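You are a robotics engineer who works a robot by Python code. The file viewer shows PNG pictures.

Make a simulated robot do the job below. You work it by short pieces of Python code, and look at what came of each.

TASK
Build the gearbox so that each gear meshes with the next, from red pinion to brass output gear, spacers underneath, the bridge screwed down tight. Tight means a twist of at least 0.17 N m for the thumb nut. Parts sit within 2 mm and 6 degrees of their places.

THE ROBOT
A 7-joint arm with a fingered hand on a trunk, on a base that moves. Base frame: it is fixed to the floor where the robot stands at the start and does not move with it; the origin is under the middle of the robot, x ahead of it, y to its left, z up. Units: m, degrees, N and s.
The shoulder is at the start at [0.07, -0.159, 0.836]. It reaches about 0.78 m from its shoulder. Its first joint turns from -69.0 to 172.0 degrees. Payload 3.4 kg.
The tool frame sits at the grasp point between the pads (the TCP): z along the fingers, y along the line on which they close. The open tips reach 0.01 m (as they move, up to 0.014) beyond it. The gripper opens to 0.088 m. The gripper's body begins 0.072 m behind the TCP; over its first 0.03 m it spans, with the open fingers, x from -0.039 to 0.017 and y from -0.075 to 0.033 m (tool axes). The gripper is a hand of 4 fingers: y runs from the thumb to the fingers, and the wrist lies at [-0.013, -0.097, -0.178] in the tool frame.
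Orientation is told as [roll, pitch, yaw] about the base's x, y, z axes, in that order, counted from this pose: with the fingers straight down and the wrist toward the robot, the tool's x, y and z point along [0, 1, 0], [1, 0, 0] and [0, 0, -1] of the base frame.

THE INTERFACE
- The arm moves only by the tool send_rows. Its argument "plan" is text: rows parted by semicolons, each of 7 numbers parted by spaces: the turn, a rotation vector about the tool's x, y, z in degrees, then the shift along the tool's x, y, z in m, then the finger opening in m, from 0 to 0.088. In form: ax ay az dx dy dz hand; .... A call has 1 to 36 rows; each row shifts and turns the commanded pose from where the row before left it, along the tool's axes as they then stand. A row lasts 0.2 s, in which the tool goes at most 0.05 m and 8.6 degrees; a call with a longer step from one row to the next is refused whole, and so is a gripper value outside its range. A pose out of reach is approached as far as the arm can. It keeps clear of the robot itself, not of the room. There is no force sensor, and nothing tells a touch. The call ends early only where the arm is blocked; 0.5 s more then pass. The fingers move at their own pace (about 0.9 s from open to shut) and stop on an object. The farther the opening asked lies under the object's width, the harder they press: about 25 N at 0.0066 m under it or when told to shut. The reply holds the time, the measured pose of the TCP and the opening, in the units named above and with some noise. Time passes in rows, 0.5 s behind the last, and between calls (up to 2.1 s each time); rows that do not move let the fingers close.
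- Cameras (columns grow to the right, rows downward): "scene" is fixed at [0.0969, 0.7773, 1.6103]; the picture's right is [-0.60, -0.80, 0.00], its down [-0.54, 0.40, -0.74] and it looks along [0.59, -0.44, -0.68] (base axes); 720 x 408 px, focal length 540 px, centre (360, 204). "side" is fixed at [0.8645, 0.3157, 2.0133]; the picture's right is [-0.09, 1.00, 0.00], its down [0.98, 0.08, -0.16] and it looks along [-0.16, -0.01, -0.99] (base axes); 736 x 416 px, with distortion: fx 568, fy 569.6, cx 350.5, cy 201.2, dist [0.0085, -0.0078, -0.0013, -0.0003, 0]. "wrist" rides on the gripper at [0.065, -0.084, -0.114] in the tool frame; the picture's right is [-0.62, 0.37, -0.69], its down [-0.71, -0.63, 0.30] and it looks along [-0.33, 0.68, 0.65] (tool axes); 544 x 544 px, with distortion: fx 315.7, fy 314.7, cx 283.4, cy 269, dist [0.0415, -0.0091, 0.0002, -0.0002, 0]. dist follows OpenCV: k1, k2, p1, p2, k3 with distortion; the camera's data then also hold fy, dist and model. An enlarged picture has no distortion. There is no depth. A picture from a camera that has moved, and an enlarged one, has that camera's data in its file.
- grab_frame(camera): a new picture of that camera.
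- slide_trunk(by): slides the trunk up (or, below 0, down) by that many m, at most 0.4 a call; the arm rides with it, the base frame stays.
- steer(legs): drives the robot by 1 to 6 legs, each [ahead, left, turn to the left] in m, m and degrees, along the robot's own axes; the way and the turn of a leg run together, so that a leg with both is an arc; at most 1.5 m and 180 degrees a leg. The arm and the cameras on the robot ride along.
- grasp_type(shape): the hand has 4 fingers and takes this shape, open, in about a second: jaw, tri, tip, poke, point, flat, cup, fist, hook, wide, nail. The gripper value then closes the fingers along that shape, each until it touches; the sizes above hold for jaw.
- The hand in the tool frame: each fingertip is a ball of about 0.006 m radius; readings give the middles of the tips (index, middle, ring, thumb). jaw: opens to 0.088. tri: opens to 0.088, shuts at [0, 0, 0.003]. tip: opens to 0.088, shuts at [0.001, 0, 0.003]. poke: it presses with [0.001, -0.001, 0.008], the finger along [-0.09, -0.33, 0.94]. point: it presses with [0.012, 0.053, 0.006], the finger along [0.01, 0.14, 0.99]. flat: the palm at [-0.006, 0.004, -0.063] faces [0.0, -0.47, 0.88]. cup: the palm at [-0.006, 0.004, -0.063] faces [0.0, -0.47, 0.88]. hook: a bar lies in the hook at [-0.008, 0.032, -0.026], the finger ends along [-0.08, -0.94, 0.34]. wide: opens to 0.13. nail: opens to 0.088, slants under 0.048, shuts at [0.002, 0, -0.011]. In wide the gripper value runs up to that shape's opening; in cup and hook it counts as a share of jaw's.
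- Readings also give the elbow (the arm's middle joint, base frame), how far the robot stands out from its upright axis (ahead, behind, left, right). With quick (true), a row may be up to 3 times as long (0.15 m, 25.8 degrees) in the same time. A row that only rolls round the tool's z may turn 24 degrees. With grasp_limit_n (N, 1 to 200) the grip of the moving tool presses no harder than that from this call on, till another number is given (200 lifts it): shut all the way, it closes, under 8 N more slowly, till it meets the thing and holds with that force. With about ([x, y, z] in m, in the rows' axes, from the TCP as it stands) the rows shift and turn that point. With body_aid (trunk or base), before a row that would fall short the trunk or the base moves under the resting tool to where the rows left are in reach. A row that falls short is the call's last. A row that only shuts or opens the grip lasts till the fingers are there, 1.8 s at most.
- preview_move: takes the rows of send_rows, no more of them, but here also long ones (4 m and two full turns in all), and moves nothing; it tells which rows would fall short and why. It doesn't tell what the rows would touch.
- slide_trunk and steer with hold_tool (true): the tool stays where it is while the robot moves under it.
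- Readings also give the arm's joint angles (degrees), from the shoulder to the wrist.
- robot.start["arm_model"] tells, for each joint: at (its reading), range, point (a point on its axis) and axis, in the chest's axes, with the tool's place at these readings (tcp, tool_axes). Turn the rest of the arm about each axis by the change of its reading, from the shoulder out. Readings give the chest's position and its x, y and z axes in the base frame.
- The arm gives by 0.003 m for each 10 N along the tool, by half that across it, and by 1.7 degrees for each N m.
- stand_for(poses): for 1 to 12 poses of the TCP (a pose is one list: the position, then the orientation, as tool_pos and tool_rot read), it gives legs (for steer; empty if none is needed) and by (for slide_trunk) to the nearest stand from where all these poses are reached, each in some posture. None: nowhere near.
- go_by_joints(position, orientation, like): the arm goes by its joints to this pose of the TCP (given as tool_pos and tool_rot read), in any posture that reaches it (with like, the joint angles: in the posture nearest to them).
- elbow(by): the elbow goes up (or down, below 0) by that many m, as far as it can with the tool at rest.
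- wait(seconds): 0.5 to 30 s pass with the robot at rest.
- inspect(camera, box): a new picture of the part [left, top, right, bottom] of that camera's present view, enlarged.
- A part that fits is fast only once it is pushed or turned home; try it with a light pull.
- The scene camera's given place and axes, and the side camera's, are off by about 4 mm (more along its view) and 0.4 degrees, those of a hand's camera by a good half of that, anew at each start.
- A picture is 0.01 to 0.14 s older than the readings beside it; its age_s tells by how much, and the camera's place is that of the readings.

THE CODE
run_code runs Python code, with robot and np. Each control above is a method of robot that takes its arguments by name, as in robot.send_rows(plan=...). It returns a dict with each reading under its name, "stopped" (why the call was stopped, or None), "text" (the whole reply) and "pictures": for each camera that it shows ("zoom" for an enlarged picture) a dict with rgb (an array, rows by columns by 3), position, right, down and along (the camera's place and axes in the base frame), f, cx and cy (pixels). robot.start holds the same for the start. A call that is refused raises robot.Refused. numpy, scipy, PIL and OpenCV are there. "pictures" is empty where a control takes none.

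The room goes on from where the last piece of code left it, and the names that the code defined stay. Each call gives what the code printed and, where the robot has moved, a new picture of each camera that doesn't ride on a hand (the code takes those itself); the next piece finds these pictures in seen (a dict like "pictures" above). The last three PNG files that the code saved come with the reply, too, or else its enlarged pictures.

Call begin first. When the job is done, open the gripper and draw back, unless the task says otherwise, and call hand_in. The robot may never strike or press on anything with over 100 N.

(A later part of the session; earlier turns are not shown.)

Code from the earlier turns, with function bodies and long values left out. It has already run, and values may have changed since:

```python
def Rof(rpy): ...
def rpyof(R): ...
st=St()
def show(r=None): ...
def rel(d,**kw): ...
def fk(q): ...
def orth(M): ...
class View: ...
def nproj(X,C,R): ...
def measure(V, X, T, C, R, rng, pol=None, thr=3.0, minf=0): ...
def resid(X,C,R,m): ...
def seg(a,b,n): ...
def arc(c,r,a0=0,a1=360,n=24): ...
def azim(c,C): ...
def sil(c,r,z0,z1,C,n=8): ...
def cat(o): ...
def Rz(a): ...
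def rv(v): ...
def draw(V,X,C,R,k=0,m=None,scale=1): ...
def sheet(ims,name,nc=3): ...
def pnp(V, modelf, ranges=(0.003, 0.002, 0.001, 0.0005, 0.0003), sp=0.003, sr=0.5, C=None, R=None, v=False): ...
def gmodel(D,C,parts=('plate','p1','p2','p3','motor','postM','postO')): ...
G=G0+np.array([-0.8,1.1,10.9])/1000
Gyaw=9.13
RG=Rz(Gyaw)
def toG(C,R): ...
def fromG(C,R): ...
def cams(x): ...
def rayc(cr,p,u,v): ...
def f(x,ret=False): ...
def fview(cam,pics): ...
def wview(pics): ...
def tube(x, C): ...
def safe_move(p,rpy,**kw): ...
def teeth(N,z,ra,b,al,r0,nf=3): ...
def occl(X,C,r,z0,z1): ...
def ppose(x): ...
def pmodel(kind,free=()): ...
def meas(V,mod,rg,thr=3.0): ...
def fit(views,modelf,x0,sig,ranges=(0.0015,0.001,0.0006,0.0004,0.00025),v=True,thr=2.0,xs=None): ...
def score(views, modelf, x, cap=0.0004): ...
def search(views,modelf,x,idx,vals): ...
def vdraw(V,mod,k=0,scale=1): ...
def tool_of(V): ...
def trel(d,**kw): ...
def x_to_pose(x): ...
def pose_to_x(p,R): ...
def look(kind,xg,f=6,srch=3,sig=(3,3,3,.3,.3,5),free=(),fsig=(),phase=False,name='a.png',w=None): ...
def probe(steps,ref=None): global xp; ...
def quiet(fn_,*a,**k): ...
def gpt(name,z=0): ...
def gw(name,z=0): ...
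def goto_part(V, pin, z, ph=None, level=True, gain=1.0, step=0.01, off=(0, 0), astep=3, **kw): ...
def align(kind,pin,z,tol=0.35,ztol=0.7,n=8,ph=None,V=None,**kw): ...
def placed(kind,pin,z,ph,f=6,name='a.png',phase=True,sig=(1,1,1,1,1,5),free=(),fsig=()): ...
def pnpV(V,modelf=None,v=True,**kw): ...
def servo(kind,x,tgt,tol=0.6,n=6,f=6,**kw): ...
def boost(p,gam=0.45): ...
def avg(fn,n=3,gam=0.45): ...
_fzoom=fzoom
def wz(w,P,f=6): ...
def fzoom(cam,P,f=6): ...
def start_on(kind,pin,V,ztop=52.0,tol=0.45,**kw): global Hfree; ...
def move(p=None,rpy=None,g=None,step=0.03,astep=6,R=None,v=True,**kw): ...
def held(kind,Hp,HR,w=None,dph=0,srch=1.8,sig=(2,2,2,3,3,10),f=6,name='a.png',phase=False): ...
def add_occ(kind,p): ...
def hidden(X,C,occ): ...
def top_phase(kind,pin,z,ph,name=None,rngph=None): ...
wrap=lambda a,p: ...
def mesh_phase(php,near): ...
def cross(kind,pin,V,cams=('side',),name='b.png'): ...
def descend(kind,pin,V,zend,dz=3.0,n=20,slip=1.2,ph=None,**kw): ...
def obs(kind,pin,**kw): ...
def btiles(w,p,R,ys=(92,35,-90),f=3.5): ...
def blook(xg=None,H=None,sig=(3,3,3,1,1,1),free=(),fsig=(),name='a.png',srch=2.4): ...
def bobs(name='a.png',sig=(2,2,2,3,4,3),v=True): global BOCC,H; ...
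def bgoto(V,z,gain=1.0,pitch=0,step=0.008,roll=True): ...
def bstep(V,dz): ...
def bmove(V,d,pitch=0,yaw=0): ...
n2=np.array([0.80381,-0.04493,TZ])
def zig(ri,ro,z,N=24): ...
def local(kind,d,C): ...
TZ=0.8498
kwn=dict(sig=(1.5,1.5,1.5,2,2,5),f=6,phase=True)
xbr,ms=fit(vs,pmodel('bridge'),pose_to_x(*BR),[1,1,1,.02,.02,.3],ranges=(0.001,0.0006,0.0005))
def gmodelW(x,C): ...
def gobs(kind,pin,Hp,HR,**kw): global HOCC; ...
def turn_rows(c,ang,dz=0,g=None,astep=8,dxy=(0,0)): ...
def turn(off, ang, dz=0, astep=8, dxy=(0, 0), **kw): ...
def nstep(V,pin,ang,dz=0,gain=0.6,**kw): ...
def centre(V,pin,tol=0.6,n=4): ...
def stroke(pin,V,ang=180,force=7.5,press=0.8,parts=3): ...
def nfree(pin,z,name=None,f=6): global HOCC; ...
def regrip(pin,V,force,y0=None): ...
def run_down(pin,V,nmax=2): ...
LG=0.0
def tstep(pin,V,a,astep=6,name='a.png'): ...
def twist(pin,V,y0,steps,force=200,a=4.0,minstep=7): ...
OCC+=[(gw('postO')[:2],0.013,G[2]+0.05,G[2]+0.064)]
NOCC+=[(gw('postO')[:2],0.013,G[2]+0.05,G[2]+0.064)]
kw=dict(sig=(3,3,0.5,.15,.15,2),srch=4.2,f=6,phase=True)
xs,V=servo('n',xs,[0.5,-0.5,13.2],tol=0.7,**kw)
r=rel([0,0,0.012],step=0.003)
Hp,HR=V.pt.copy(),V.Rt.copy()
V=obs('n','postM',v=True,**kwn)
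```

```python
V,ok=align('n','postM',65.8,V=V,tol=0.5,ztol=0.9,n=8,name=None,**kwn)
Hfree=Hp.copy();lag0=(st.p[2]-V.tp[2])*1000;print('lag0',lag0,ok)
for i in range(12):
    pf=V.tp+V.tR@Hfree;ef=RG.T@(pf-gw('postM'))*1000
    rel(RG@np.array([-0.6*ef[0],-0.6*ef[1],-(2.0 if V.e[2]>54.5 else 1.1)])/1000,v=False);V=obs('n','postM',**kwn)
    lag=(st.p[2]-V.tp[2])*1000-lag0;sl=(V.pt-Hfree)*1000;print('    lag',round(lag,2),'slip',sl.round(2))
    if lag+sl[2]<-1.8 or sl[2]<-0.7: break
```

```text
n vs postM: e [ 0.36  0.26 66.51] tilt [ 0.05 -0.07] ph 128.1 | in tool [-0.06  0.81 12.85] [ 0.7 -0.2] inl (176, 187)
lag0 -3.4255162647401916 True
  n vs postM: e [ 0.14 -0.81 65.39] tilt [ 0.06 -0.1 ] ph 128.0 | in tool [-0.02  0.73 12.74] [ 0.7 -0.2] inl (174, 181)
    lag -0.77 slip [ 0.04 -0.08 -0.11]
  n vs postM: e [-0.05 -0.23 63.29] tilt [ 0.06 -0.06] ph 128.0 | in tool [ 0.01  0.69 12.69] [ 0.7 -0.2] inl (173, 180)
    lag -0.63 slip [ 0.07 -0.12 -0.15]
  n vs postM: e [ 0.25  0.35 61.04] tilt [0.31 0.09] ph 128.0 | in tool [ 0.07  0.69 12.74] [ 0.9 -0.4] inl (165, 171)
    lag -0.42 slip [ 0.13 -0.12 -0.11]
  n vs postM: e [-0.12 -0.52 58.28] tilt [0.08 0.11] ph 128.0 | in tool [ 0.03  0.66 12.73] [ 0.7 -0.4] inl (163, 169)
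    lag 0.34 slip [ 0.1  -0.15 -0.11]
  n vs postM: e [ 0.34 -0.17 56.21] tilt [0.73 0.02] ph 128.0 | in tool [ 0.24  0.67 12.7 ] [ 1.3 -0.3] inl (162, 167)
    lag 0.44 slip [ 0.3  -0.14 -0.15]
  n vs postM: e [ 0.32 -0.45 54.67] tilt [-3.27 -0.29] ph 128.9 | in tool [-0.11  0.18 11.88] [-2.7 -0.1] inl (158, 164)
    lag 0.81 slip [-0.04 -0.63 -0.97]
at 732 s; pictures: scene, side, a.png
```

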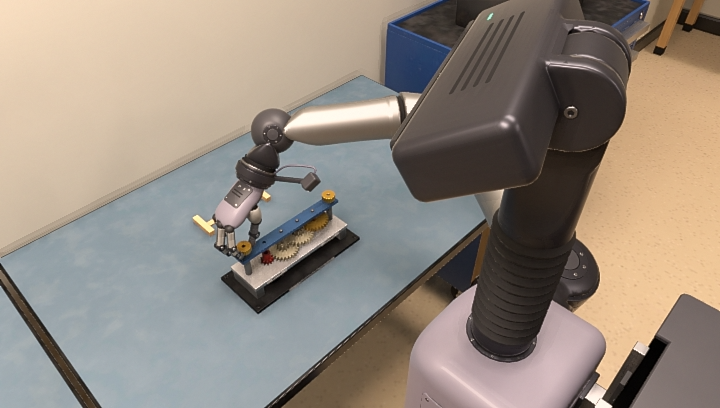

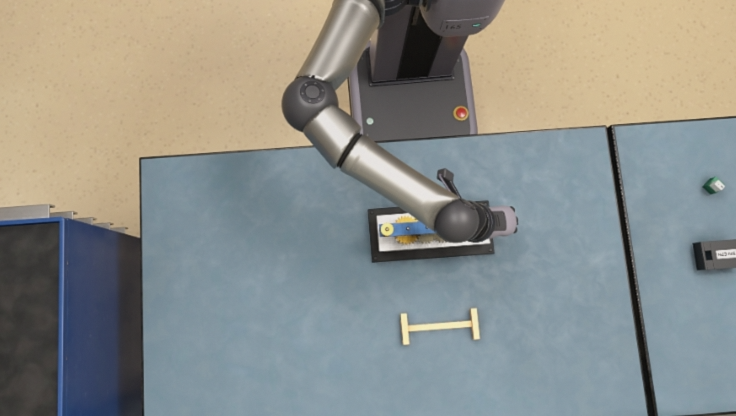

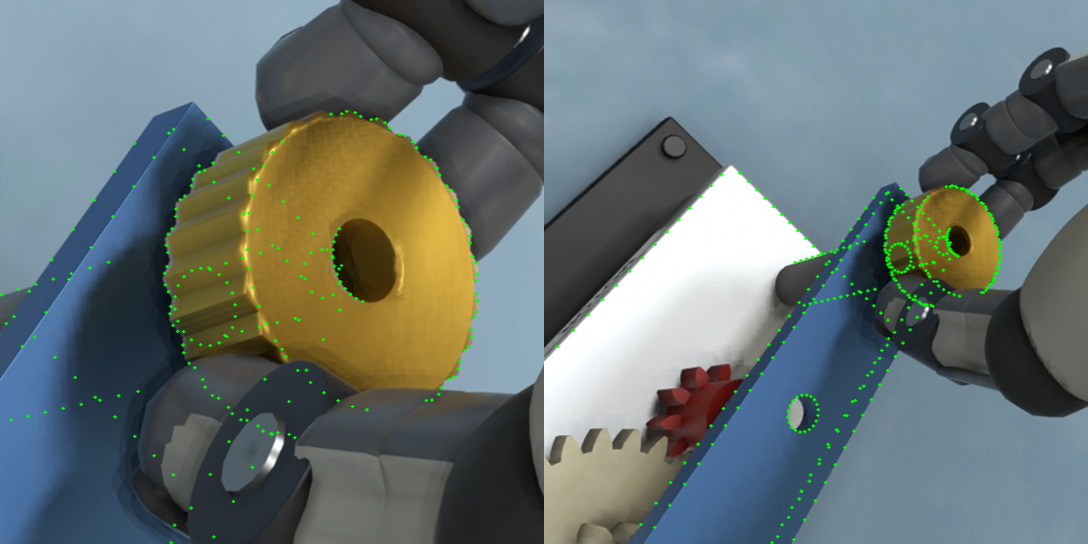

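```python
V=obs('n','postM',name=None,**kwn)
for i in range(3):
    if np.hypot(*V.tilt)<1.0: break
    goto_part(V,'postM',54.5,gain=0.7,astep=1.5);V=obs('n','postM',name=None,**kwn)
Hfree=Hp.copy();lag0=(st.p[2]-V.tp[2])*1000;print('lag0',lag0)
for i in range(6):
    pf=V.tp+V.tR@Hfree;ef=RG.T@(pf-gw('postM'))*1000
    rel(RG@np.array([-0.6*ef[0],-0.6*ef[1],-1.1])/1000,v=False);V=obs('n','postM',**kwn)
    lag=(st.p[2]-V.tp[2])*1000-lag0;sl=(V.pt-Hfree)*1000;print('    lag',round(lag,2),'slip',sl.round(2))
    if lag+sl[2]<-1.6 or sl[2]<-0.7 or np.hypot(*V.tilt)>3: break
```

```text
n vs postM: e [ 0.35 -0.42 54.63] tilt [-3.3  -0.35] ph 128.8 | in tool [-0.13  0.2  11.9 ] [-2.7 -0. ] inl (157, 165)
  n vs postM: e [-0.6  -0.14 53.44] tilt [-0.   -0.17] ph 129.8 | in tool [-0.65  0.27 12.21] [-3.1  0. ] inl (149, 158)
lag0 -1.8777403193656061
  n vs postM: e [-0.47 -0.18 52.56] tilt [-0.01  0.04] ph 129.4 | in tool [-0.76  0.41 12.33] [-3.2  0.1] inl (135, 159)
    lag -0.35 slip [-0.12  0.13  0.12]
  n vs postM: e [ 0.12 -0.1  51.16] tilt [ 0.   -0.92] ph 129.0 | in tool [-0.45  0.34 12.21] [-3.4  0.8] inl (142, 155)
    lag 0.09 slip [ 0.2   0.07 -0.  ]
  n vs postM: e [ 0.12 -0.08 51.22] tilt [-0.14 -0.91] ph 128.9 | in tool [-0.6   0.23 11.96] [-3.4  0.8] inl (148, 157)
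    lag -0.82 slip [ 0.04 -0.05 -0.26]
  n vs postM: e [-0.19 -0.19 51.99] tilt [-0.29 -0.68] ph 128.5 | in tool [-0.92 -0.   11.21] [-3.3  0.8] inl (152, 163)
    lag -1.96 slip [-0.27 -0.28 -1.  ]
at 736 s; pictures: scene, side, a.png
```

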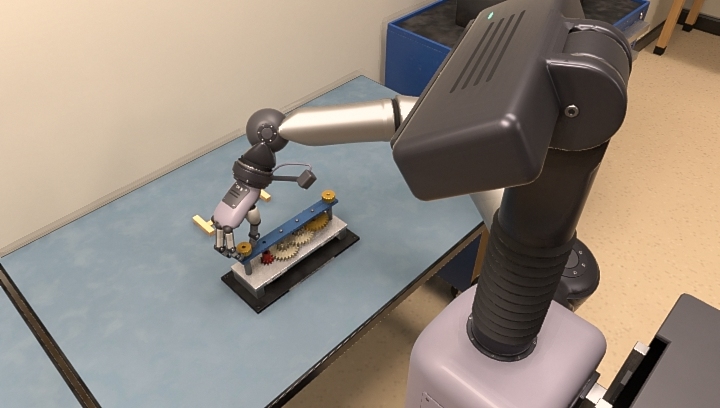

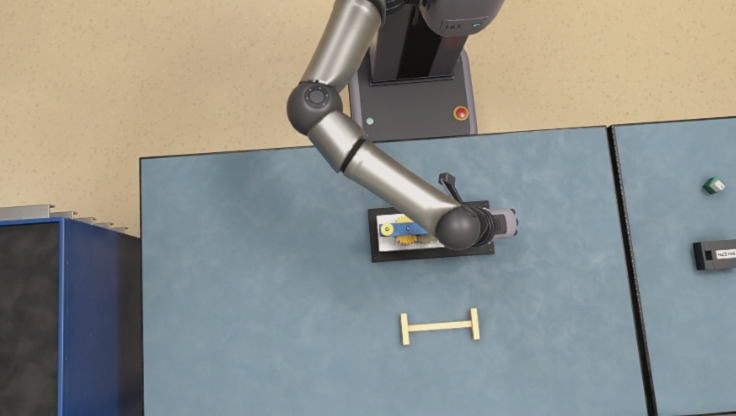

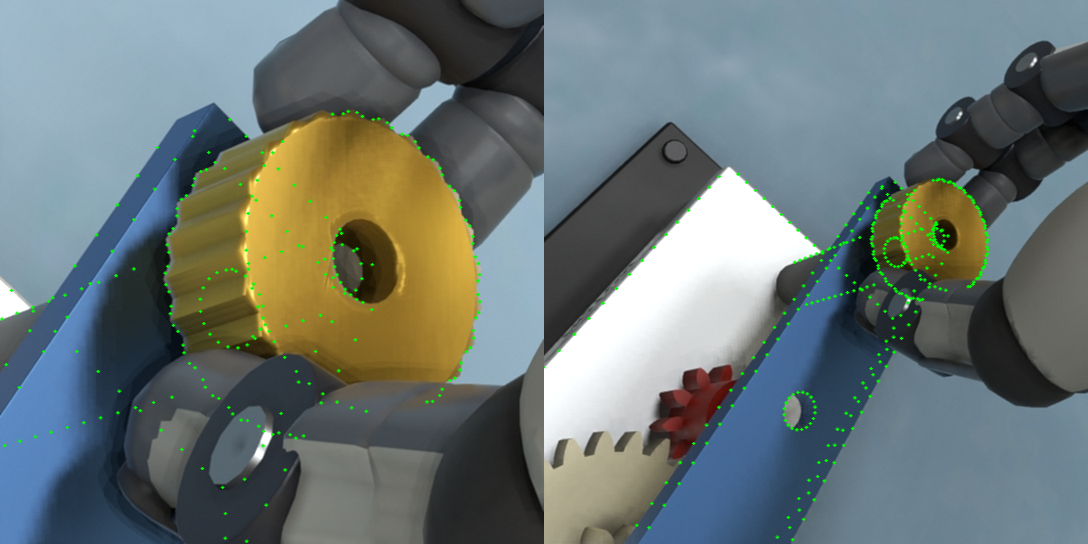

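```python
rel([0,0,0.0007],v=False);Hfree=(Hfree+Hp)/2
for i in range(6):
    V=nstep(V,'postM',-30,dz=-0.05,**kwn)
show()
```

```text
n vs postM: e [-0.18 -0.1  51.84] tilt [-0.52 -0.71] ph 99.4 | in tool [-0.93  0.57 11.46] [-3.3  0.9] inl (154, 162)
     yaw 70.0 hand err [-0.54 -0.41] lag -3.3 phase in hand 7.9
  n vs postM: e [ 0.14 -0.   51.44] tilt [-1.05 -0.26] ph 67.2 | in tool [-0.05  0.21 11.74] [-3.4  0.8] inl (160, 183)
     yaw 40.0 hand err [ 0.45 -0.67] lag -3.18 phase in hand 5.8
  n vs postM: e [ 0.06  0.02 51.41] tilt [-0.71  0.26] ph 37.7 | in tool [-0.5  -0.41 11.86] [-3.5  0.6] inl (277, 306)
     yaw 10.0 hand err [ 0.61 -0.26] lag -3.34 phase in hand 6.6
  n vs postM: e [ 0.28 -0.27 50.95] tilt [-0.02  0.62] ph 8.1 | in tool [-0.76  0.19 11.49] [-3.7  0.6] inl (132, 167)
     yaw -20.0 hand err [ 0.22 -0.25] lag -2.58 phase in hand 6.7
  n vs postM: e [ 0.19 -0.48 50.48] tilt [-0.23  0.41] ph -21.5 | in tool [-0.23  0.42 11.1 ] [-3.2  0.6] inl (148, 181)
     yaw -50.0 hand err [-0.4  -0.51] lag -1.74 phase in hand 7.0
  n vs postM: e [ 0.4   0.28 51.62] tilt [-0.22  0.2 ] ph -51.8 | in tool [-0.06  0.2  11.5 ] [-3.4  0.4] inl (271, 321)
     yaw -80.0 hand err [-0.31  0.34] lag -3.31 phase in hand 6.7
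t 745.4 pos [0.7052, 0.5663, 0.9527] rot [3.7, 0.2, -79.5] gap 0.0186 | cmd [0.7106 0.5673 0.9491] [  3.3   0.3 -80. ] | q [125.7, -5.2, 49.4, 76.3, -62.2, -95.1, 150.9] elb [0.5364, 0.414, 1.2341] stop None
at 745 s; pictures: scene, side, a.png
```

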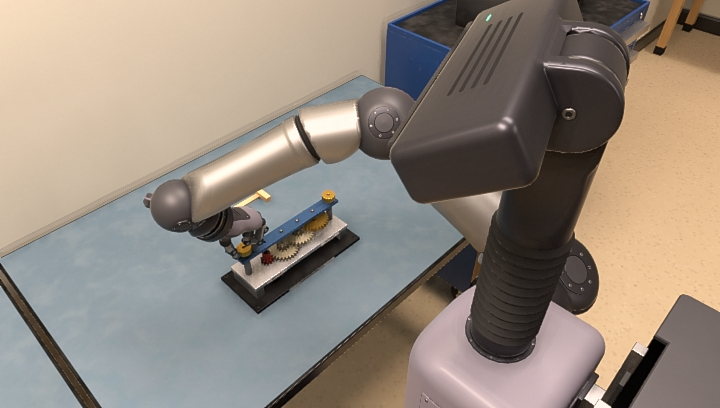

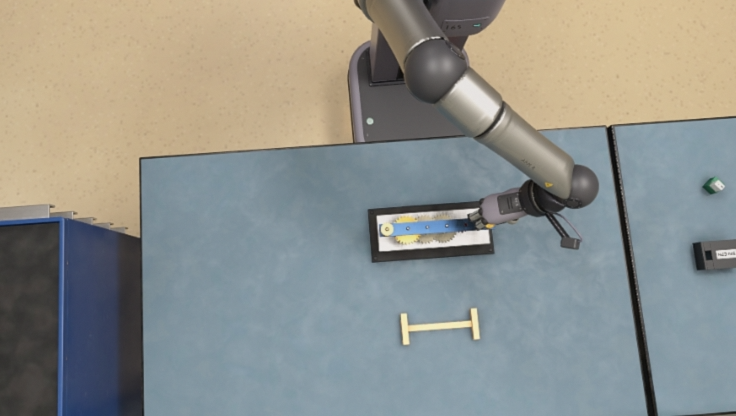

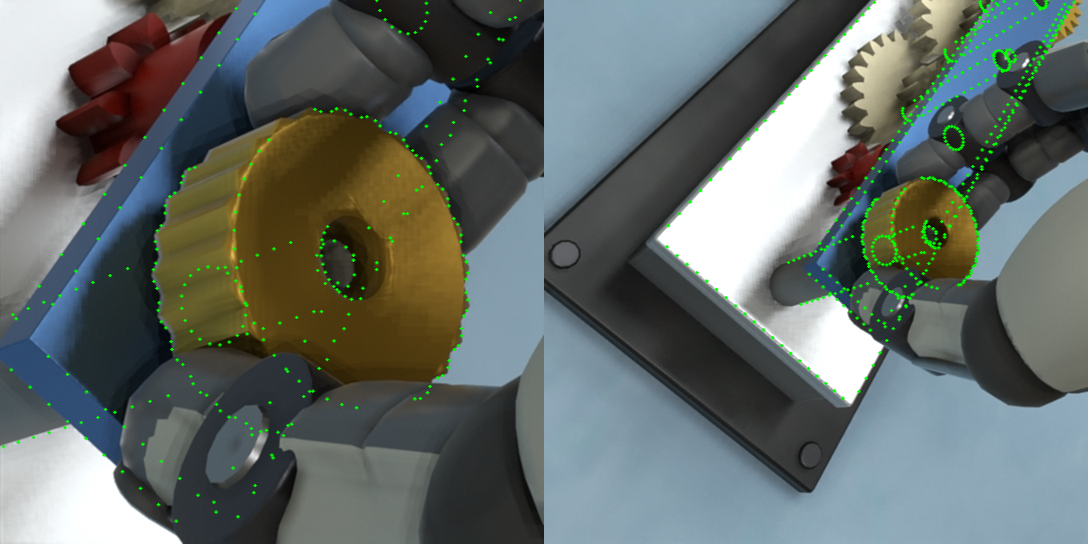

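```python
move(st.p+[0,0,0.0015],g=0.036,v=False);move(rpy=[0,0,-80],v=False,astep=1.5)
vs=[fview('side',[_fzoom('side',G+[0,0,0.045],5.5)])]
xb2,ms=fit(vs,pmodel('bridge'),xbr,[1,1,.01,.01,.01,.4],ranges=(0.001,0.0006,0.0005))
print('bridge now',RG.T@(xb2[:3]/1000-G)*1000,xb2[5]-Gyaw,'before',RG.T@(xbr[:3]/1000-G)*1000,xbr[5]-Gyaw)
xbr=xb2;BR=ppose(xbr);BOCC=BR
NT=np.array([0.3,-0.8,12.8])/1000;Y0=100
V=nfree('postM',51.3)
for i in range(3): V=stroke('postM',V);print()
```

```text
fit [721.04 470.76 931.5    0.    -0.     8.87] sd [0.03 0.04 0.01 0.01 0.01 0.03] n 260 inl 259
bridge now [ 0.2126  0.3037 42.2002] -0.25618519648344673 before [ 0.1296  0.33   42.2   ] -0.22682293167103573
  nut postM: z 51.13 knurl 7.5 yaw -79.6 (vs cmd 0.41) in tool [ 0.64  0.4  12.8 ] (270, 311) 108 gap 0.0348
  nut postM: z 51.31 knurl 8.1 yaw 100.7 (vs cmd 0.67) in tool [ 0.71 -3.01 13.48] (153, 158) 109 gap 0.0348
  nut postM: z 51.28 knurl 8.1 yaw 100.6 (vs cmd 0.61) in tool [ 1.18 -0.63 12.8 ] (156, 159) 115 gap 0.0348
  nut postM: z 51.28 knurl 8.1 yaw 100.5 (vs cmd 0.50) in tool [ 0.12 -0.65 12.51] (149, 159) 113 gap 0.0348
  nut postM: z 51.07 knurl 9.2 yaw 40.6 (vs cmd 0.60) in tool [ 0.43 -0.71 11.63] (171, 184) 92 gap 0.0171
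  nut postM: z 50.82 knurl 10.7 yaw -19.6 (vs cmd 0.44) in tool [ 0.68 -1.25 11.58] (147, 176) 96 gap 0.0171
  nut postM: z 50.73 knurl 7.4 yaw -79.7 (vs cmd 0.28) in tool [ 0.64 -0.79 11.91] (278, 322) 92 gap 0.0171

  nut postM: z 50.84 knurl 7.4 yaw 100.6 (vs cmd 0.65) in tool [-0.73 -0.46 12.33] (155, 160) 114 gap 0.0362
  nut postM: z 50.85 knurl 7.3 yaw 100.6 (vs cmd 0.62) in tool [-0.07 -0.74 11.85] (152, 159) 113 gap 0.0362
  nut postM: z 50.77 knurl 7.3 yaw 100.6 (vs cmd 0.60) in tool [ 0.25 -0.62 12.7 ] (155, 160) 113 gap 0.0362
  nut postM: z 50.62 knurl 7.4 yaw 40.6 (vs cmd 0.62) in tool [ 0.54 -1.51 11.82] (167, 185) 94 gap 0.0188
  nut postM: z 50.29 knurl 9.6 yaw -19.2 (vs cmd 0.78) in tool [ 0.53 -1.34 11.86] (135, 185) 98 gap 0.02
  nut postM: z 50.22 knurl 6.3 yaw -79.1 (vs cmd 0.92) in tool [ 1.01 -0.11 12.46] (271, 319) 94 gap 0.0189

  nut postM: z 50.35 knurl 6.9 yaw 100.8 (vs cmd 0.83) in tool [-0.41 -0.59 11.95] (154, 158) 111 gap 0.0353
  nut postM: z 50.33 knurl 6.8 yaw 100.8 (vs cmd 0.80) in tool [ 0.5  -1.07 13.32] (152, 158) 112 gap 0.0353
  nut postM: z 50.07 knurl 9.3 yaw 40.8 (vs cmd 0.82) in tool [ 0.12 -2.11 11.59] (169, 184) 93 gap 0.0174
  nut postM: z 49.60 knurl 7.6 yaw -19.3 (vs cmd 0.73) in tool [ 1.33 -1.93 10.88] (138, 185) 96 gap 0.0177
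  nut postM: z 49.64 knurl 4.3 yaw -79.4 (vs cmd 0.59) in tool [ 1.68 -0.81 12.57] (282, 325) 94 gap 0.0176
at 799 s; pictures: scene, side, a.png
```

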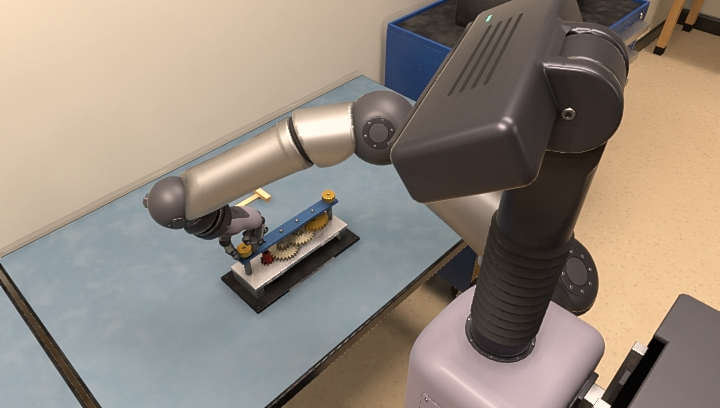

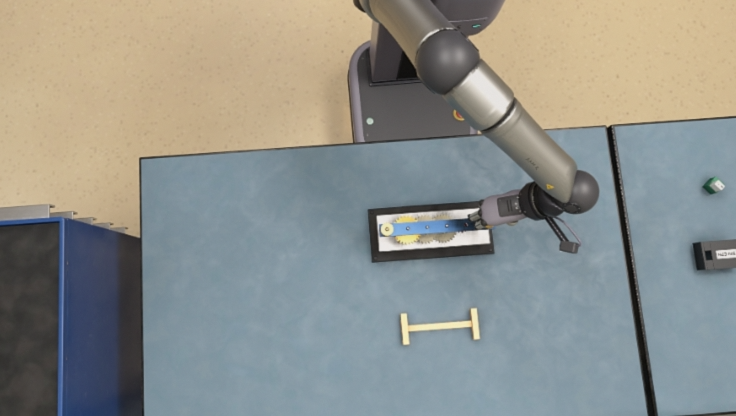

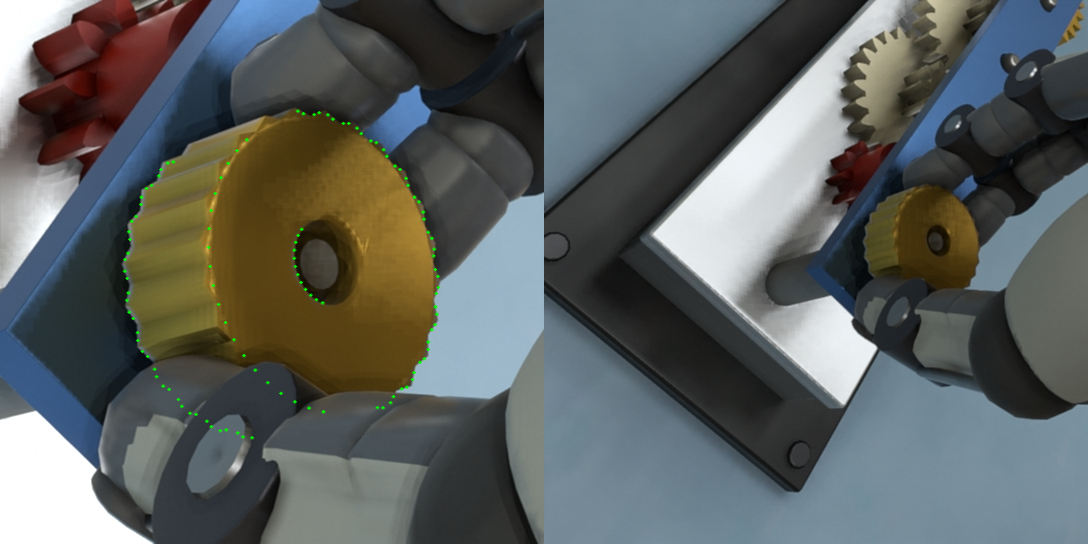

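```python
import inspect as _i
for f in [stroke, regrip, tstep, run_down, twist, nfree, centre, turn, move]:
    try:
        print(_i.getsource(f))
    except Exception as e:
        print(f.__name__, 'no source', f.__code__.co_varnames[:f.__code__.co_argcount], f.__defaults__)
print(st.p, st.g, NT, LG, Y0)
print({k:v for k,v in V.items() if not hasattr(v,'shape') or np.size(v)<10} if isinstance(V,dict) else type(V))
```

```text
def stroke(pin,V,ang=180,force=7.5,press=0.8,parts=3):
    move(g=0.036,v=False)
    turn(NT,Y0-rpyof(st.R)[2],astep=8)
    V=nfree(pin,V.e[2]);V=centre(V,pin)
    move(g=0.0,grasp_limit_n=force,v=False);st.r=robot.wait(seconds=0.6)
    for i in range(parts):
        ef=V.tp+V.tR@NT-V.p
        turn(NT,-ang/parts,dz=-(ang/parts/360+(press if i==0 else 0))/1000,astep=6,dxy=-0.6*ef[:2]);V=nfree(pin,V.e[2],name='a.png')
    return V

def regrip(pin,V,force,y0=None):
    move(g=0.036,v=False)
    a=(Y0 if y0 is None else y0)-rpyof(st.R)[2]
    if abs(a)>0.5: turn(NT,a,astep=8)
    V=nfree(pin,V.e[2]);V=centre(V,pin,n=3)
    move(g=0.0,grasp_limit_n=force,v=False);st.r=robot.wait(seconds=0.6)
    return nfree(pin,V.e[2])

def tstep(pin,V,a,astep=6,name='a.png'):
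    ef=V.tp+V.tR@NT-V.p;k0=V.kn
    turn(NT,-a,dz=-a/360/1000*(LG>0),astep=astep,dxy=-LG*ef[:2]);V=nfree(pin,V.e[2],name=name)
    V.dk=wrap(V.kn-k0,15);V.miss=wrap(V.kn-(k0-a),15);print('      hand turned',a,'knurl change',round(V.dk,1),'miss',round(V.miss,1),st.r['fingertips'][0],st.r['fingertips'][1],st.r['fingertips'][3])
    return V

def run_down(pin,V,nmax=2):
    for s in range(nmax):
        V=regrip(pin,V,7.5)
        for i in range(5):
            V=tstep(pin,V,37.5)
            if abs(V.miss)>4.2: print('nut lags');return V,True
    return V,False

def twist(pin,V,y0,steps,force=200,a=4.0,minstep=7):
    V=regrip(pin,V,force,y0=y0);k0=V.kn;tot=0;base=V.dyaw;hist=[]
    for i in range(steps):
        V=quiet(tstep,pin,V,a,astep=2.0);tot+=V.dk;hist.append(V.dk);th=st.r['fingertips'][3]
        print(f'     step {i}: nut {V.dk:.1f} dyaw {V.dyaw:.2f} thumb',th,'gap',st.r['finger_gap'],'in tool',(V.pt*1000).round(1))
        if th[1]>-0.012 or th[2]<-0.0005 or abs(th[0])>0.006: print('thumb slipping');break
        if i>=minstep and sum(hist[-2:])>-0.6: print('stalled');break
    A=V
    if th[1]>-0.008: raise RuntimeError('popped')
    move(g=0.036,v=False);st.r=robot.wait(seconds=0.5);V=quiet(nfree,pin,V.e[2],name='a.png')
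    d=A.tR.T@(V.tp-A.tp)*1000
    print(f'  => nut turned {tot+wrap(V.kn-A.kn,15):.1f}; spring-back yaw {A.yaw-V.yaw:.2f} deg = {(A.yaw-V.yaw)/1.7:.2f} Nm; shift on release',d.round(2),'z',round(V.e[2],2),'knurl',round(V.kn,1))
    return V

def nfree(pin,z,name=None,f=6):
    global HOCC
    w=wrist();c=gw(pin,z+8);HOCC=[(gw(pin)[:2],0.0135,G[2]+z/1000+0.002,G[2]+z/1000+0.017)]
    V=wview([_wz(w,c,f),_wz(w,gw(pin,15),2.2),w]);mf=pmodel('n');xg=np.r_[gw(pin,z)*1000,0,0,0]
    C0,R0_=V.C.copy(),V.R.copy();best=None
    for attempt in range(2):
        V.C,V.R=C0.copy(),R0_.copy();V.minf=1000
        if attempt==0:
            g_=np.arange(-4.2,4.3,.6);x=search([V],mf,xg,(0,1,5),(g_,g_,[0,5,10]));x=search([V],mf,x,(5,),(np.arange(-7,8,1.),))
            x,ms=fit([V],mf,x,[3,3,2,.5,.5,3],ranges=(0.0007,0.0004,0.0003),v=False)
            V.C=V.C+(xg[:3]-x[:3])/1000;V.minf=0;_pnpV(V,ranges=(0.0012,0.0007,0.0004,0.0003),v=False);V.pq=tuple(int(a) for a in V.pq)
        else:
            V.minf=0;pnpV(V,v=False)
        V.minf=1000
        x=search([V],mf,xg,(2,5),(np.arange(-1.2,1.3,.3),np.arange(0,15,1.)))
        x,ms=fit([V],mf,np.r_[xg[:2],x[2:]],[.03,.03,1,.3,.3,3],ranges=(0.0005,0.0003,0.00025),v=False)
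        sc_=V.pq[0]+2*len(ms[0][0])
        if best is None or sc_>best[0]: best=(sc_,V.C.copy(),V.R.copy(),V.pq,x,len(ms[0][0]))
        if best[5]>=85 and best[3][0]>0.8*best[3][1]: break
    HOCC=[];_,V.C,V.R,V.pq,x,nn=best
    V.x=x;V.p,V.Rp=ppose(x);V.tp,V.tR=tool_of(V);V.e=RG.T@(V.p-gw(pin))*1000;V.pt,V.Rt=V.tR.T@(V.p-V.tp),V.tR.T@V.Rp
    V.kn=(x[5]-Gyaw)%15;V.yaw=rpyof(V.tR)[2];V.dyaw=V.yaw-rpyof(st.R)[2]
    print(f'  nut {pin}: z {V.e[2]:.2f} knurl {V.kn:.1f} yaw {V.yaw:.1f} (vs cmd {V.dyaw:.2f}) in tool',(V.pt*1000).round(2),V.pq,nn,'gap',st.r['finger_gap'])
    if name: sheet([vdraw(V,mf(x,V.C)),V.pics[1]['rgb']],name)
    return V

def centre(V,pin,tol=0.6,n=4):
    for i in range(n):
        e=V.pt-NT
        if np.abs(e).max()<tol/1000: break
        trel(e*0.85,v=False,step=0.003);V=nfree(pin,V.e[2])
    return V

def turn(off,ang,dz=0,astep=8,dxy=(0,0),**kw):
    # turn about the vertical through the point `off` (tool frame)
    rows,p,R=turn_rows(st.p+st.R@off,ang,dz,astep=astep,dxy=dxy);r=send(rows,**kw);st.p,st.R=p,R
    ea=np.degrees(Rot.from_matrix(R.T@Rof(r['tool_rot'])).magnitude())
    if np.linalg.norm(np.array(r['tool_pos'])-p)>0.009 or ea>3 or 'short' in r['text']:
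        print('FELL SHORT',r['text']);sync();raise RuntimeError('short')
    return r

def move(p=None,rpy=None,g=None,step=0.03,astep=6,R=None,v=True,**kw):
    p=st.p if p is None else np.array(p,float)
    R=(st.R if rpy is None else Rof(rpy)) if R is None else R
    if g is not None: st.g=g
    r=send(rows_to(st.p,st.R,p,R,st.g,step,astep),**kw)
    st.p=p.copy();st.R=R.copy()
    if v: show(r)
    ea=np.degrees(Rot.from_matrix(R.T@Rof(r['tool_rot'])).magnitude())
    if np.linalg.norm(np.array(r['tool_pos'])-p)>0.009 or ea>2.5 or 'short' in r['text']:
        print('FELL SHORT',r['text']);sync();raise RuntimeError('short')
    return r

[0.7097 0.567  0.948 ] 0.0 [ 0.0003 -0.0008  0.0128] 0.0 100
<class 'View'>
at 799 s; pictures: none, as the robot has not moved
```

```python
for i in range(2):
    V=stroke('postM',V)
```

```text
nut postM: z 49.83 knurl 4.2 yaw 100.8 (vs cmd 0.81) in tool [-1.47 -0.67 12.47] (151, 158) 109 gap 0.0357
  nut postM: z 49.84 knurl 4.1 yaw 100.8 (vs cmd 0.80) in tool [ 0.76  0.24 13.48] (156, 160) 111 gap 0.0357
  nut postM: z 49.79 knurl 4.2 yaw 100.8 (vs cmd 0.77) in tool [ 0.34 -1.12 12.66] (151, 159) 109 gap 0.0357
  nut postM: z 49.56 knurl 7.0 yaw 40.8 (vs cmd 0.83) in tool [-0.06 -1.49 11.27] (167, 183) 91 gap 0.0171
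  nut postM: z 49.35 knurl 4.8 yaw -19.3 (vs cmd 0.72) in tool [ 0.69 -0.71 11.7 ] (131, 185) 95 gap 0.0165
  nut postM: z 49.19 knurl 3.7 yaw -79.1 (vs cmd 0.87) in tool [ 0.85 -0.74 12.76] (283, 333) 97 gap 0.0153
FELL SHORT time: 825.3
tool_pos: [0.703, 0.5664, 0.9513]
tool_rot: [-0.1, -0.3, 100.9]
finger_gap: 0.035
shape: tri
fingertips: [[0.0073, 0.0239, 0.0044], [-0.0075, 0.0246, 0.0034], [-0.0207, -0.0059, -0.0466], [-0.0002, -0.0244, 0.0028]]
joint angles: [107.5, 34.7, 73.7, 88.8, -48.4, -57.2, -49.0]
elbow: [0.5668, 0.2313, 1.1512]
joints allow a turn about the tool's z of: [230.0, -120.0]
trunk travel left (down, up): [-0.708, 0.132]
robot x, y, heading: [0.213, 0.4702, 9.9]
stands out: [0.563, 0.259, 0.247, 0.369]
chest position: [0.2162, 0.4696, 1.0852]
chest axes: [[0.9849, 0.1731, -0.0009], [-0.1731, 0.9849, 0.001], [0.001, -0.0008, 1.0]]
Traceback (most recent call last):
  File "code105", line 3, in <module>
    V=stroke('postM',V)
  File "code87", line 24, in stroke
    turn(NT,Y0-rpyof(st.R)[2],astep=8)
    ~~~~^^^^^^^^^^^^^^^^^^^^^^^^^^^^^^
  File "code83", line 15, in turn
    print('FELL SHORT',r['text']);sync();raise RuntimeError('short')
                                         ^^^^^^^^^^^^^^^^^^^^^^^^^^^
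RuntimeError: short
at 826 s; pictures: scene, side, a.png
```

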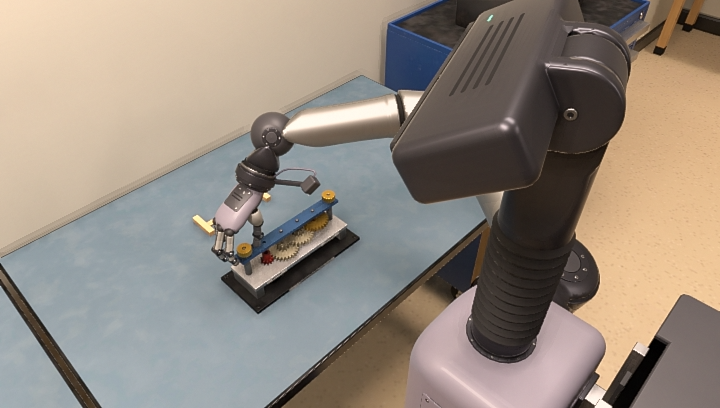

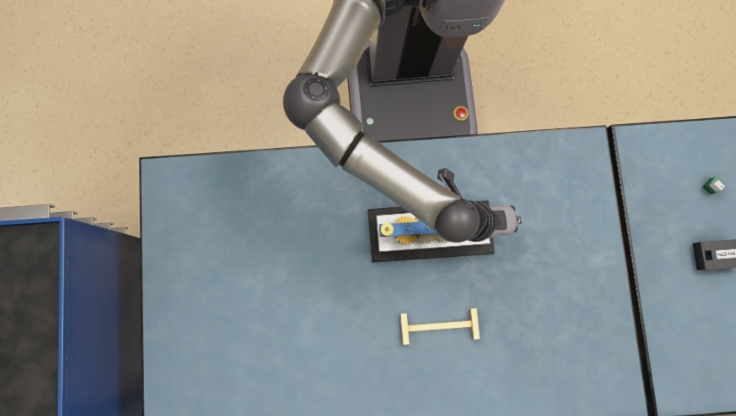

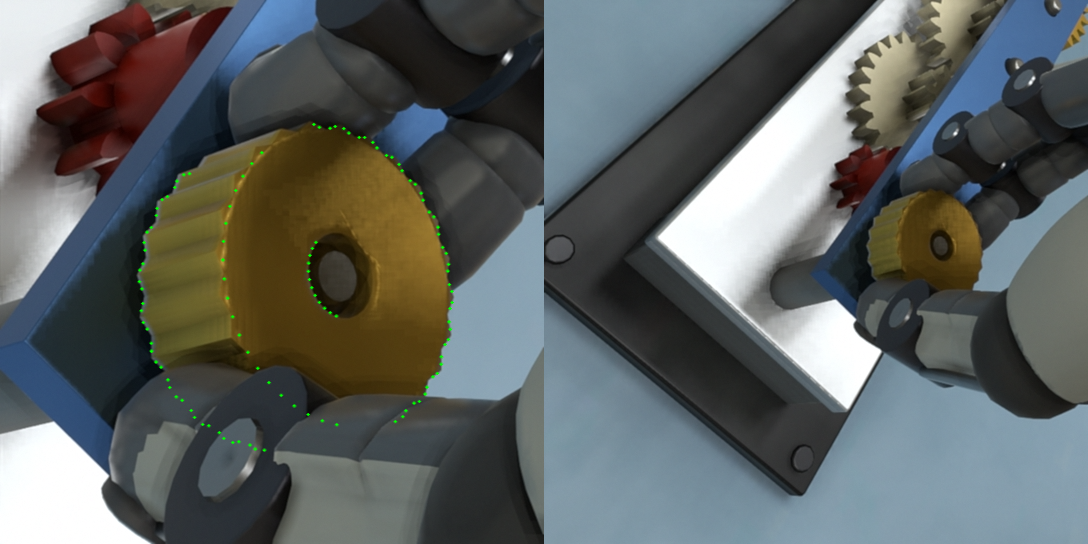

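```python
print(st.p, rpyof(st.R), st.g)
st.R=Rof([0,0,100]); st.g=0.036
V=nfree('postM',49.3,name='a.png'); print(rpyof(V.tR), V.tp, st.p)
```

```text
[0.703  0.5664 0.9513] [ -0.2  -0.3 100.9] 0.036
  nut postM: z 49.29 knurl 3.2 yaw 101.0 (vs cmd 0.96) in tool [-1.92 -1.76 12.64] (152, 159) 106 gap 0.035
[ -0.278   -0.2971 100.9592] [0.7034 0.5665 0.9512] [0.703  0.5664 0.9513]
at 826 s; pictures: a.png
```

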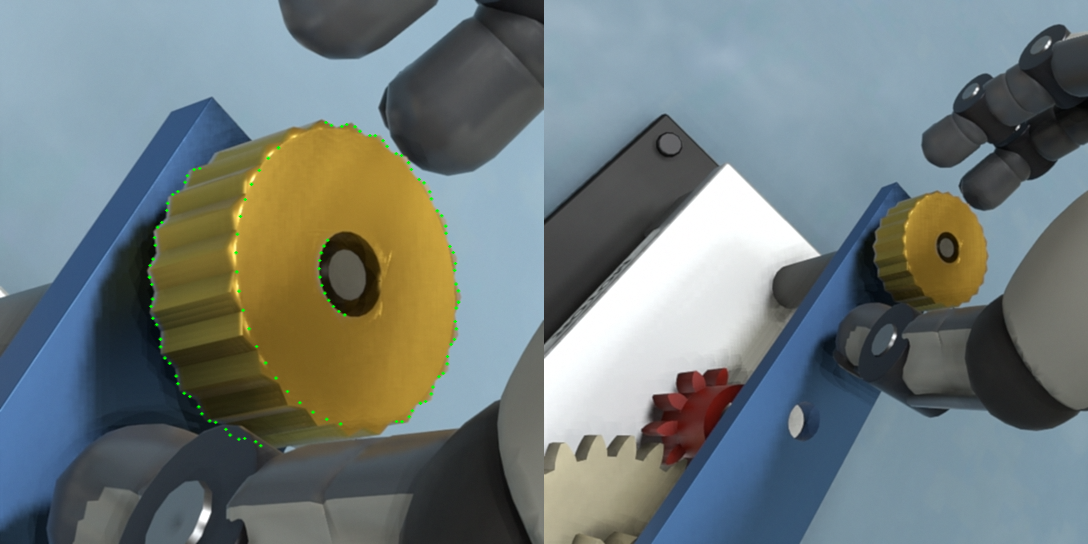

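```python
for i in range(2):
    V=stroke('postM',V)
    print(st.p, st.r['tool_pos'])
```

```text
Traceback (most recent call last):
  File "code107", line 3, in <module>
    V=stroke('postM',V)
  File "code87", line 24, in stroke
    turn(NT,Y0-rpyof(st.R)[2],astep=8)
    ~~~~^^^^^^^^^^^^^^^^^^^^^^^^^^^^^^
  File "code83", line 12, in turn
    rows,p,R=turn_rows(st.p+st.R@off,ang,dz,astep=astep,dxy=dxy);r=send(rows,**kw);st.p,st.R=p,R
                                                                   ~~~~^^^^^^^^^^^
  File "code7", line 28, in send
    return r
           ^
UnboundLocalError: cannot access local variable 'r' where it is not associated with a value
at 826 s; pictures: scene, side
```

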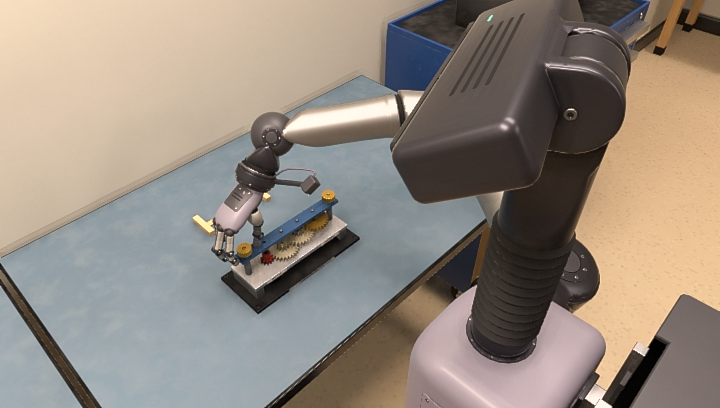

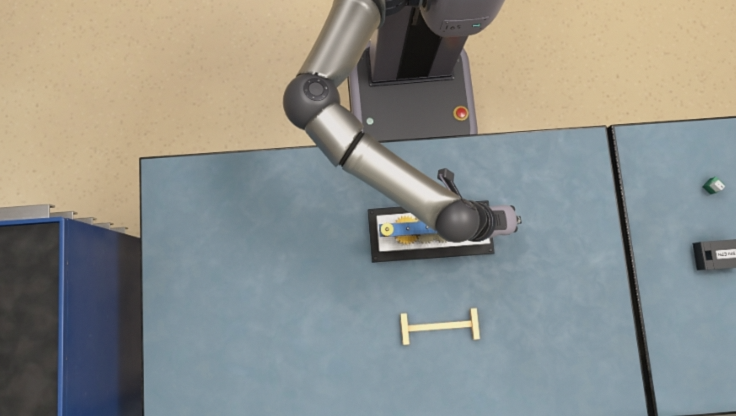

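```python
def stroke(pin,V,ang=180,force=7.5,press=0.8,parts=3):
    move(g=0.036,v=False)
    a=Y0-rpyof(st.R)[2]
    if abs(a)>0.5: turn(NT,a,astep=8)
    V=nfree(pin,V.e[2]);V=centre(V,pin)
    st.p=np.array(st.r['tool_pos'],float)   # only the stored position: rows are relative
    move(g=0.0,grasp_limit_n=force,v=False);st.r=robot.wait(seconds=0.6)
    for i in range(parts):
        ef=V.tp+V.tR@NT-V.p
        turn(NT,-ang/parts,dz=-(ang/parts/360+(press if i==0 else 0))/1000,astep=6,dxy=-0.6*ef[:2]);V=nfree(pin,V.e[2],name='a.png')
    return V
for i in range(2):
    V=stroke('postM',V)
    print(st.p, st.r['tool_pos'])
```

```text
nut postM: z 49.30 knurl 3.2 yaw 100.9 (vs cmd 0.95) in tool [-1.9  -1.73 12.62] (152, 159) 106 gap 0.035
  nut postM: z 49.33 knurl 3.2 yaw 100.9 (vs cmd 0.95) in tool [ 0.27 -0.6  11.91] (154, 161) 112 gap 0.035
  nut postM: z 49.40 knurl 3.2 yaw 101.0 (vs cmd 0.97) in tool [ 0.26 -0.55 12.1 ] (152, 160) 112 gap 0.035
  nut postM: z 49.32 knurl 3.2 yaw 101.0 (vs cmd 0.95) in tool [ 0.95 -0.83 13.27] (150, 157) 114 gap 0.035
  nut postM: z 49.32 knurl 3.2 yaw 100.9 (vs cmd 0.94) in tool [-0.01 -0.84 12.92] (153, 159) 113 gap 0.035
  nut postM: z 49.13 knurl 4.4 yaw 41.1 (vs cmd 1.09) in tool [ 0.43 -0.55 12.35] (166, 185) 90 gap 0.0155
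  nut postM: z 48.85 knurl 5.1 yaw -19.1 (vs cmd 0.92) in tool [ 0.72 -1.22 12.12] (137, 183) 90 gap 0.015
  nut postM: z 48.71 knurl 4.1 yaw -78.9 (vs cmd 1.11) in tool [ 0.65 -0.21 12.73] (277, 317) 95 gap 0.0149
[0.7049 0.565  0.9511] [0.7048, 0.5653, 0.9506]
  nut postM: z 48.86 knurl 4.1 yaw 101.2 (vs cmd 1.18) in tool [-0.89 -1.72 13.33] (149, 154) 109 gap 0.0363
  nut postM: z 48.82 knurl 4.1 yaw 101.1 (vs cmd 1.10) in tool [ 0.22 -1.06 12.03] (152, 159) 110 gap 0.0363
  nut postM: z 48.84 knurl 4.1 yaw 101.1 (vs cmd 1.11) in tool [ 0.44 -0.77 11.84] (155, 159) 111 gap 0.0363
  nut postM: z 48.77 knurl 4.2 yaw 101.1 (vs cmd 1.10) in tool [ 0.55 -0.52 13.26] (156, 160) 110 gap 0.0363
  nut postM: z 48.63 knurl 6.0 yaw 41.0 (vs cmd 1.00) in tool [ 1.1  -1.14 12.64] (164, 185) 92 gap 0.0187
  nut postM: z 48.37 knurl 5.4 yaw -19.0 (vs cmd 1.02) in tool [ 1.23 -0.83 12.08] (145, 183) 95 gap 0.018
  nut postM: z 48.21 knurl 5.2 yaw -78.9 (vs cmd 1.11) in tool [ 0.44 -0.   13.13] (270, 314) 95 gap 0.0186
[0.705  0.5645 0.951 ] [0.705, 0.5651, 0.9522]
at 856 s; pictures: scene, side, a.png
```

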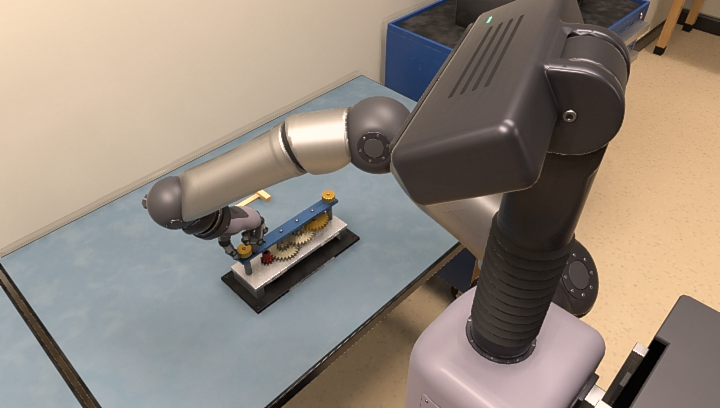

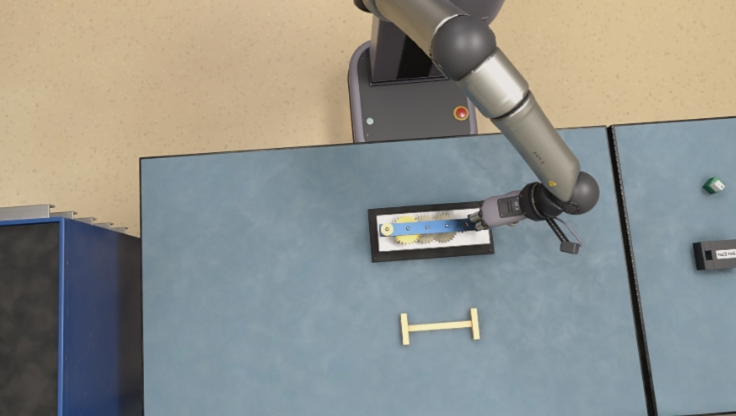

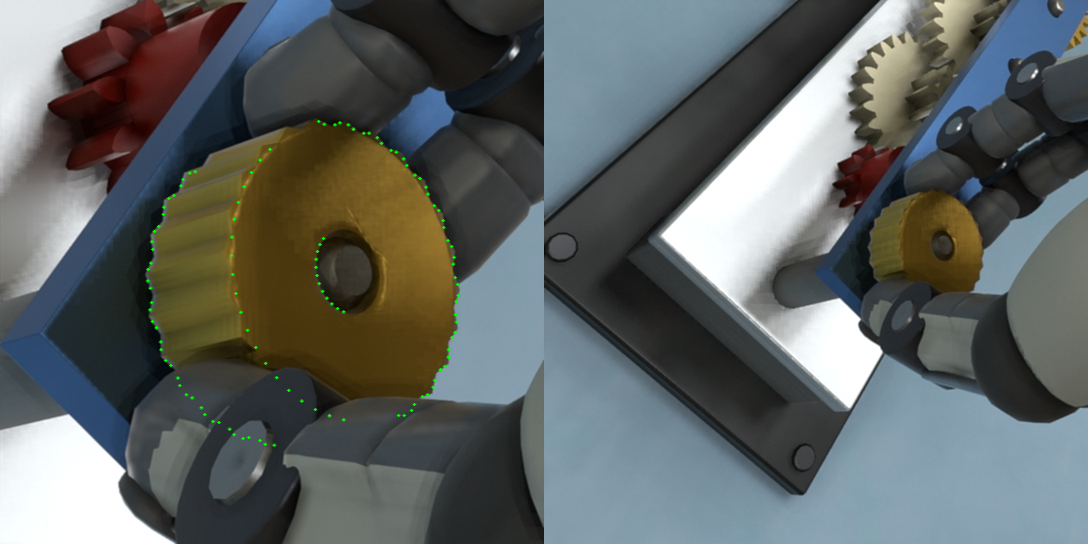

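```python
LG=0.5
V,lagged=run_down('postM',V,nmax=1); print(lagged)
```

```text
nut postM: z 48.33 knurl 5.8 yaw 101.4 (vs cmd 1.36) in tool [-0.68 -0.77 12.88] (151, 155) 112 gap 0.036
  nut postM: z 48.24 knurl 5.8 yaw 101.3 (vs cmd 1.31) in tool [ 1.21 -1.48 12.71] (151, 155) 115 gap 0.036
  nut postM: z 48.31 knurl 5.8 yaw 101.3 (vs cmd 1.25) in tool [-0.23 -0.42 12.94] (155, 160) 112 gap 0.036
  nut postM: z 48.32 knurl 5.8 yaw 101.3 (vs cmd 1.30) in tool [-0.38 -0.74 12.98] (149, 159) 92 gap 0.0172
  nut postM: z 48.23 knurl 13.9 yaw 63.8 (vs cmd 1.34) in tool [-0.23 -1.08 13.03] (156, 164) 93 gap 0.0171
      hand turned 37.5 knurl change -6.8 miss 0.7 [0.0061, 0.0139, 0.0041] [-0.0076, 0.0145, 0.0035] [0.0008, -0.0169, 0.0022]
  nut postM: z 48.22 knurl 6.2 yaw 26.0 (vs cmd 1.00) in tool [ 0.05 -0.88 13.43] (217, 238) 93 gap 0.017
      hand turned 37.5 knurl change 7.2 miss -0.3 [0.0061, 0.0139, 0.0041] [-0.008, 0.0146, 0.0036] [0.0008, -0.0169, 0.0022]
  nut postM: z 48.14 knurl 13.8 yaw -11.3 (vs cmd 1.20) in tool [ 0.22 -1.04 12.63] (178, 225) 97 gap 0.0182
      hand turned 37.5 knurl change -7.4 miss 0.1 [0.0071, 0.0137, 0.0033] [-0.0061, 0.0133, 0.0032] [0.0008, -0.0169, 0.0022]
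  nut postM: z 47.44 knurl 6.2 yaw -49.1 (vs cmd 0.92) in tool [ 0.76 -1.86 12.15] (145, 183) 97 gap 0.0182
      hand turned 37.5 knurl change 7.5 miss -0.0 [0.0071, 0.0137, 0.0033] [-0.008, 0.0147, 0.0029] [0.0008, -0.0169, 0.0022]
  nut postM: z 47.83 knurl 14.9 yaw -86.6 (vs cmd 0.88) in tool [-0.07 -1.02 13.4 ] (298, 332) 94 gap 0.0181
      hand turned 37.5 knurl change -6.3 miss 1.2 [0.0072, 0.0131, 0.0035] [-0.008, 0.0147, 0.0029] [-0.0001, -0.017, 0.0031]
False
at 878 s; pictures: scene, side, a.png
```

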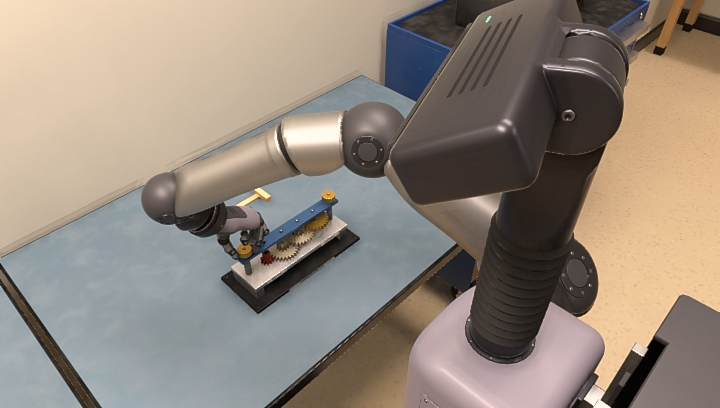

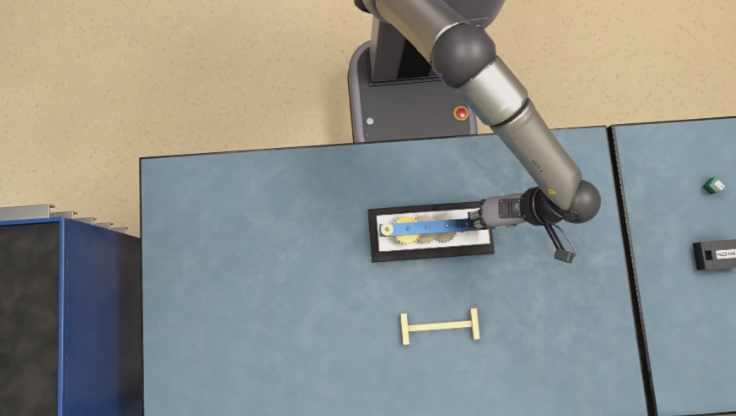

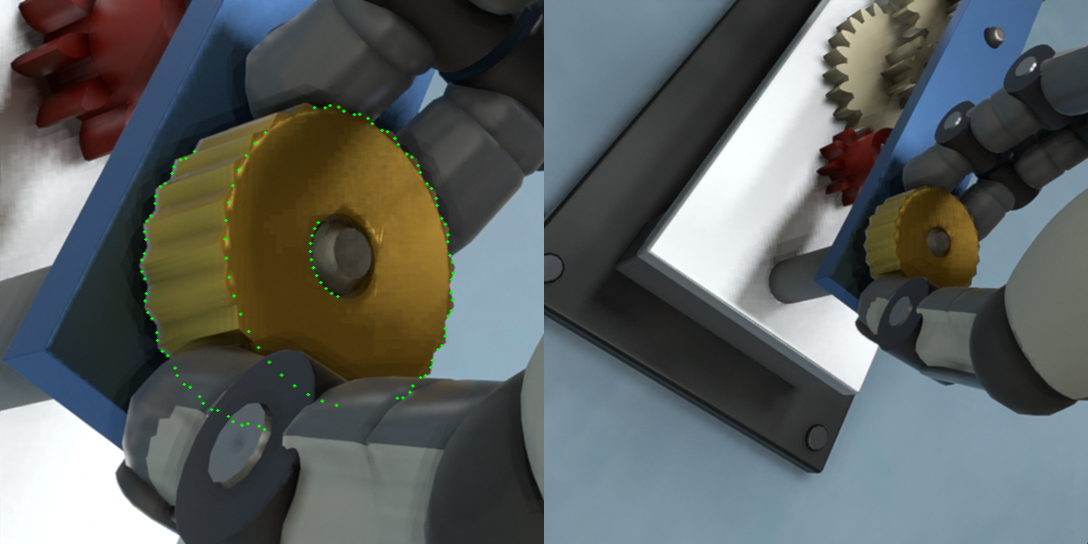

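```python
st.p=np.array(st.r['tool_pos'],float)
V,lagged=run_down('postM',V,nmax=1); print(lagged)
```

```text
nut postM: z 47.83 knurl 0.3 yaw 101.0 (vs cmd 1.00) in tool [-1.12 -0.88 14.33] (152, 158) 114 gap 0.0355
  nut postM: z 47.86 knurl 0.3 yaw 101.0 (vs cmd 0.98) in tool [ 0.61 -0.59 12.44] (153, 159) 112 gap 0.0355
  nut postM: z 47.89 knurl 0.2 yaw 101.0 (vs cmd 0.97) in tool [ 0.82 -0.56 12.18] (154, 159) 93 gap 0.0177
  nut postM: z 47.78 knurl 0.5 yaw 63.6 (vs cmd 1.08) in tool [ 1.06 -0.76 12.3 ] (158, 164) 97 gap 0.0168
      hand turned 37.5 knurl change 0.3 miss -7.2 [0.0079, 0.0137, 0.0042] [-0.0067, 0.0132, 0.0037] [-0.0005, -0.0157, 0.0021]
nut lags
True
at 890 s; pictures: scene, side, a.png
```

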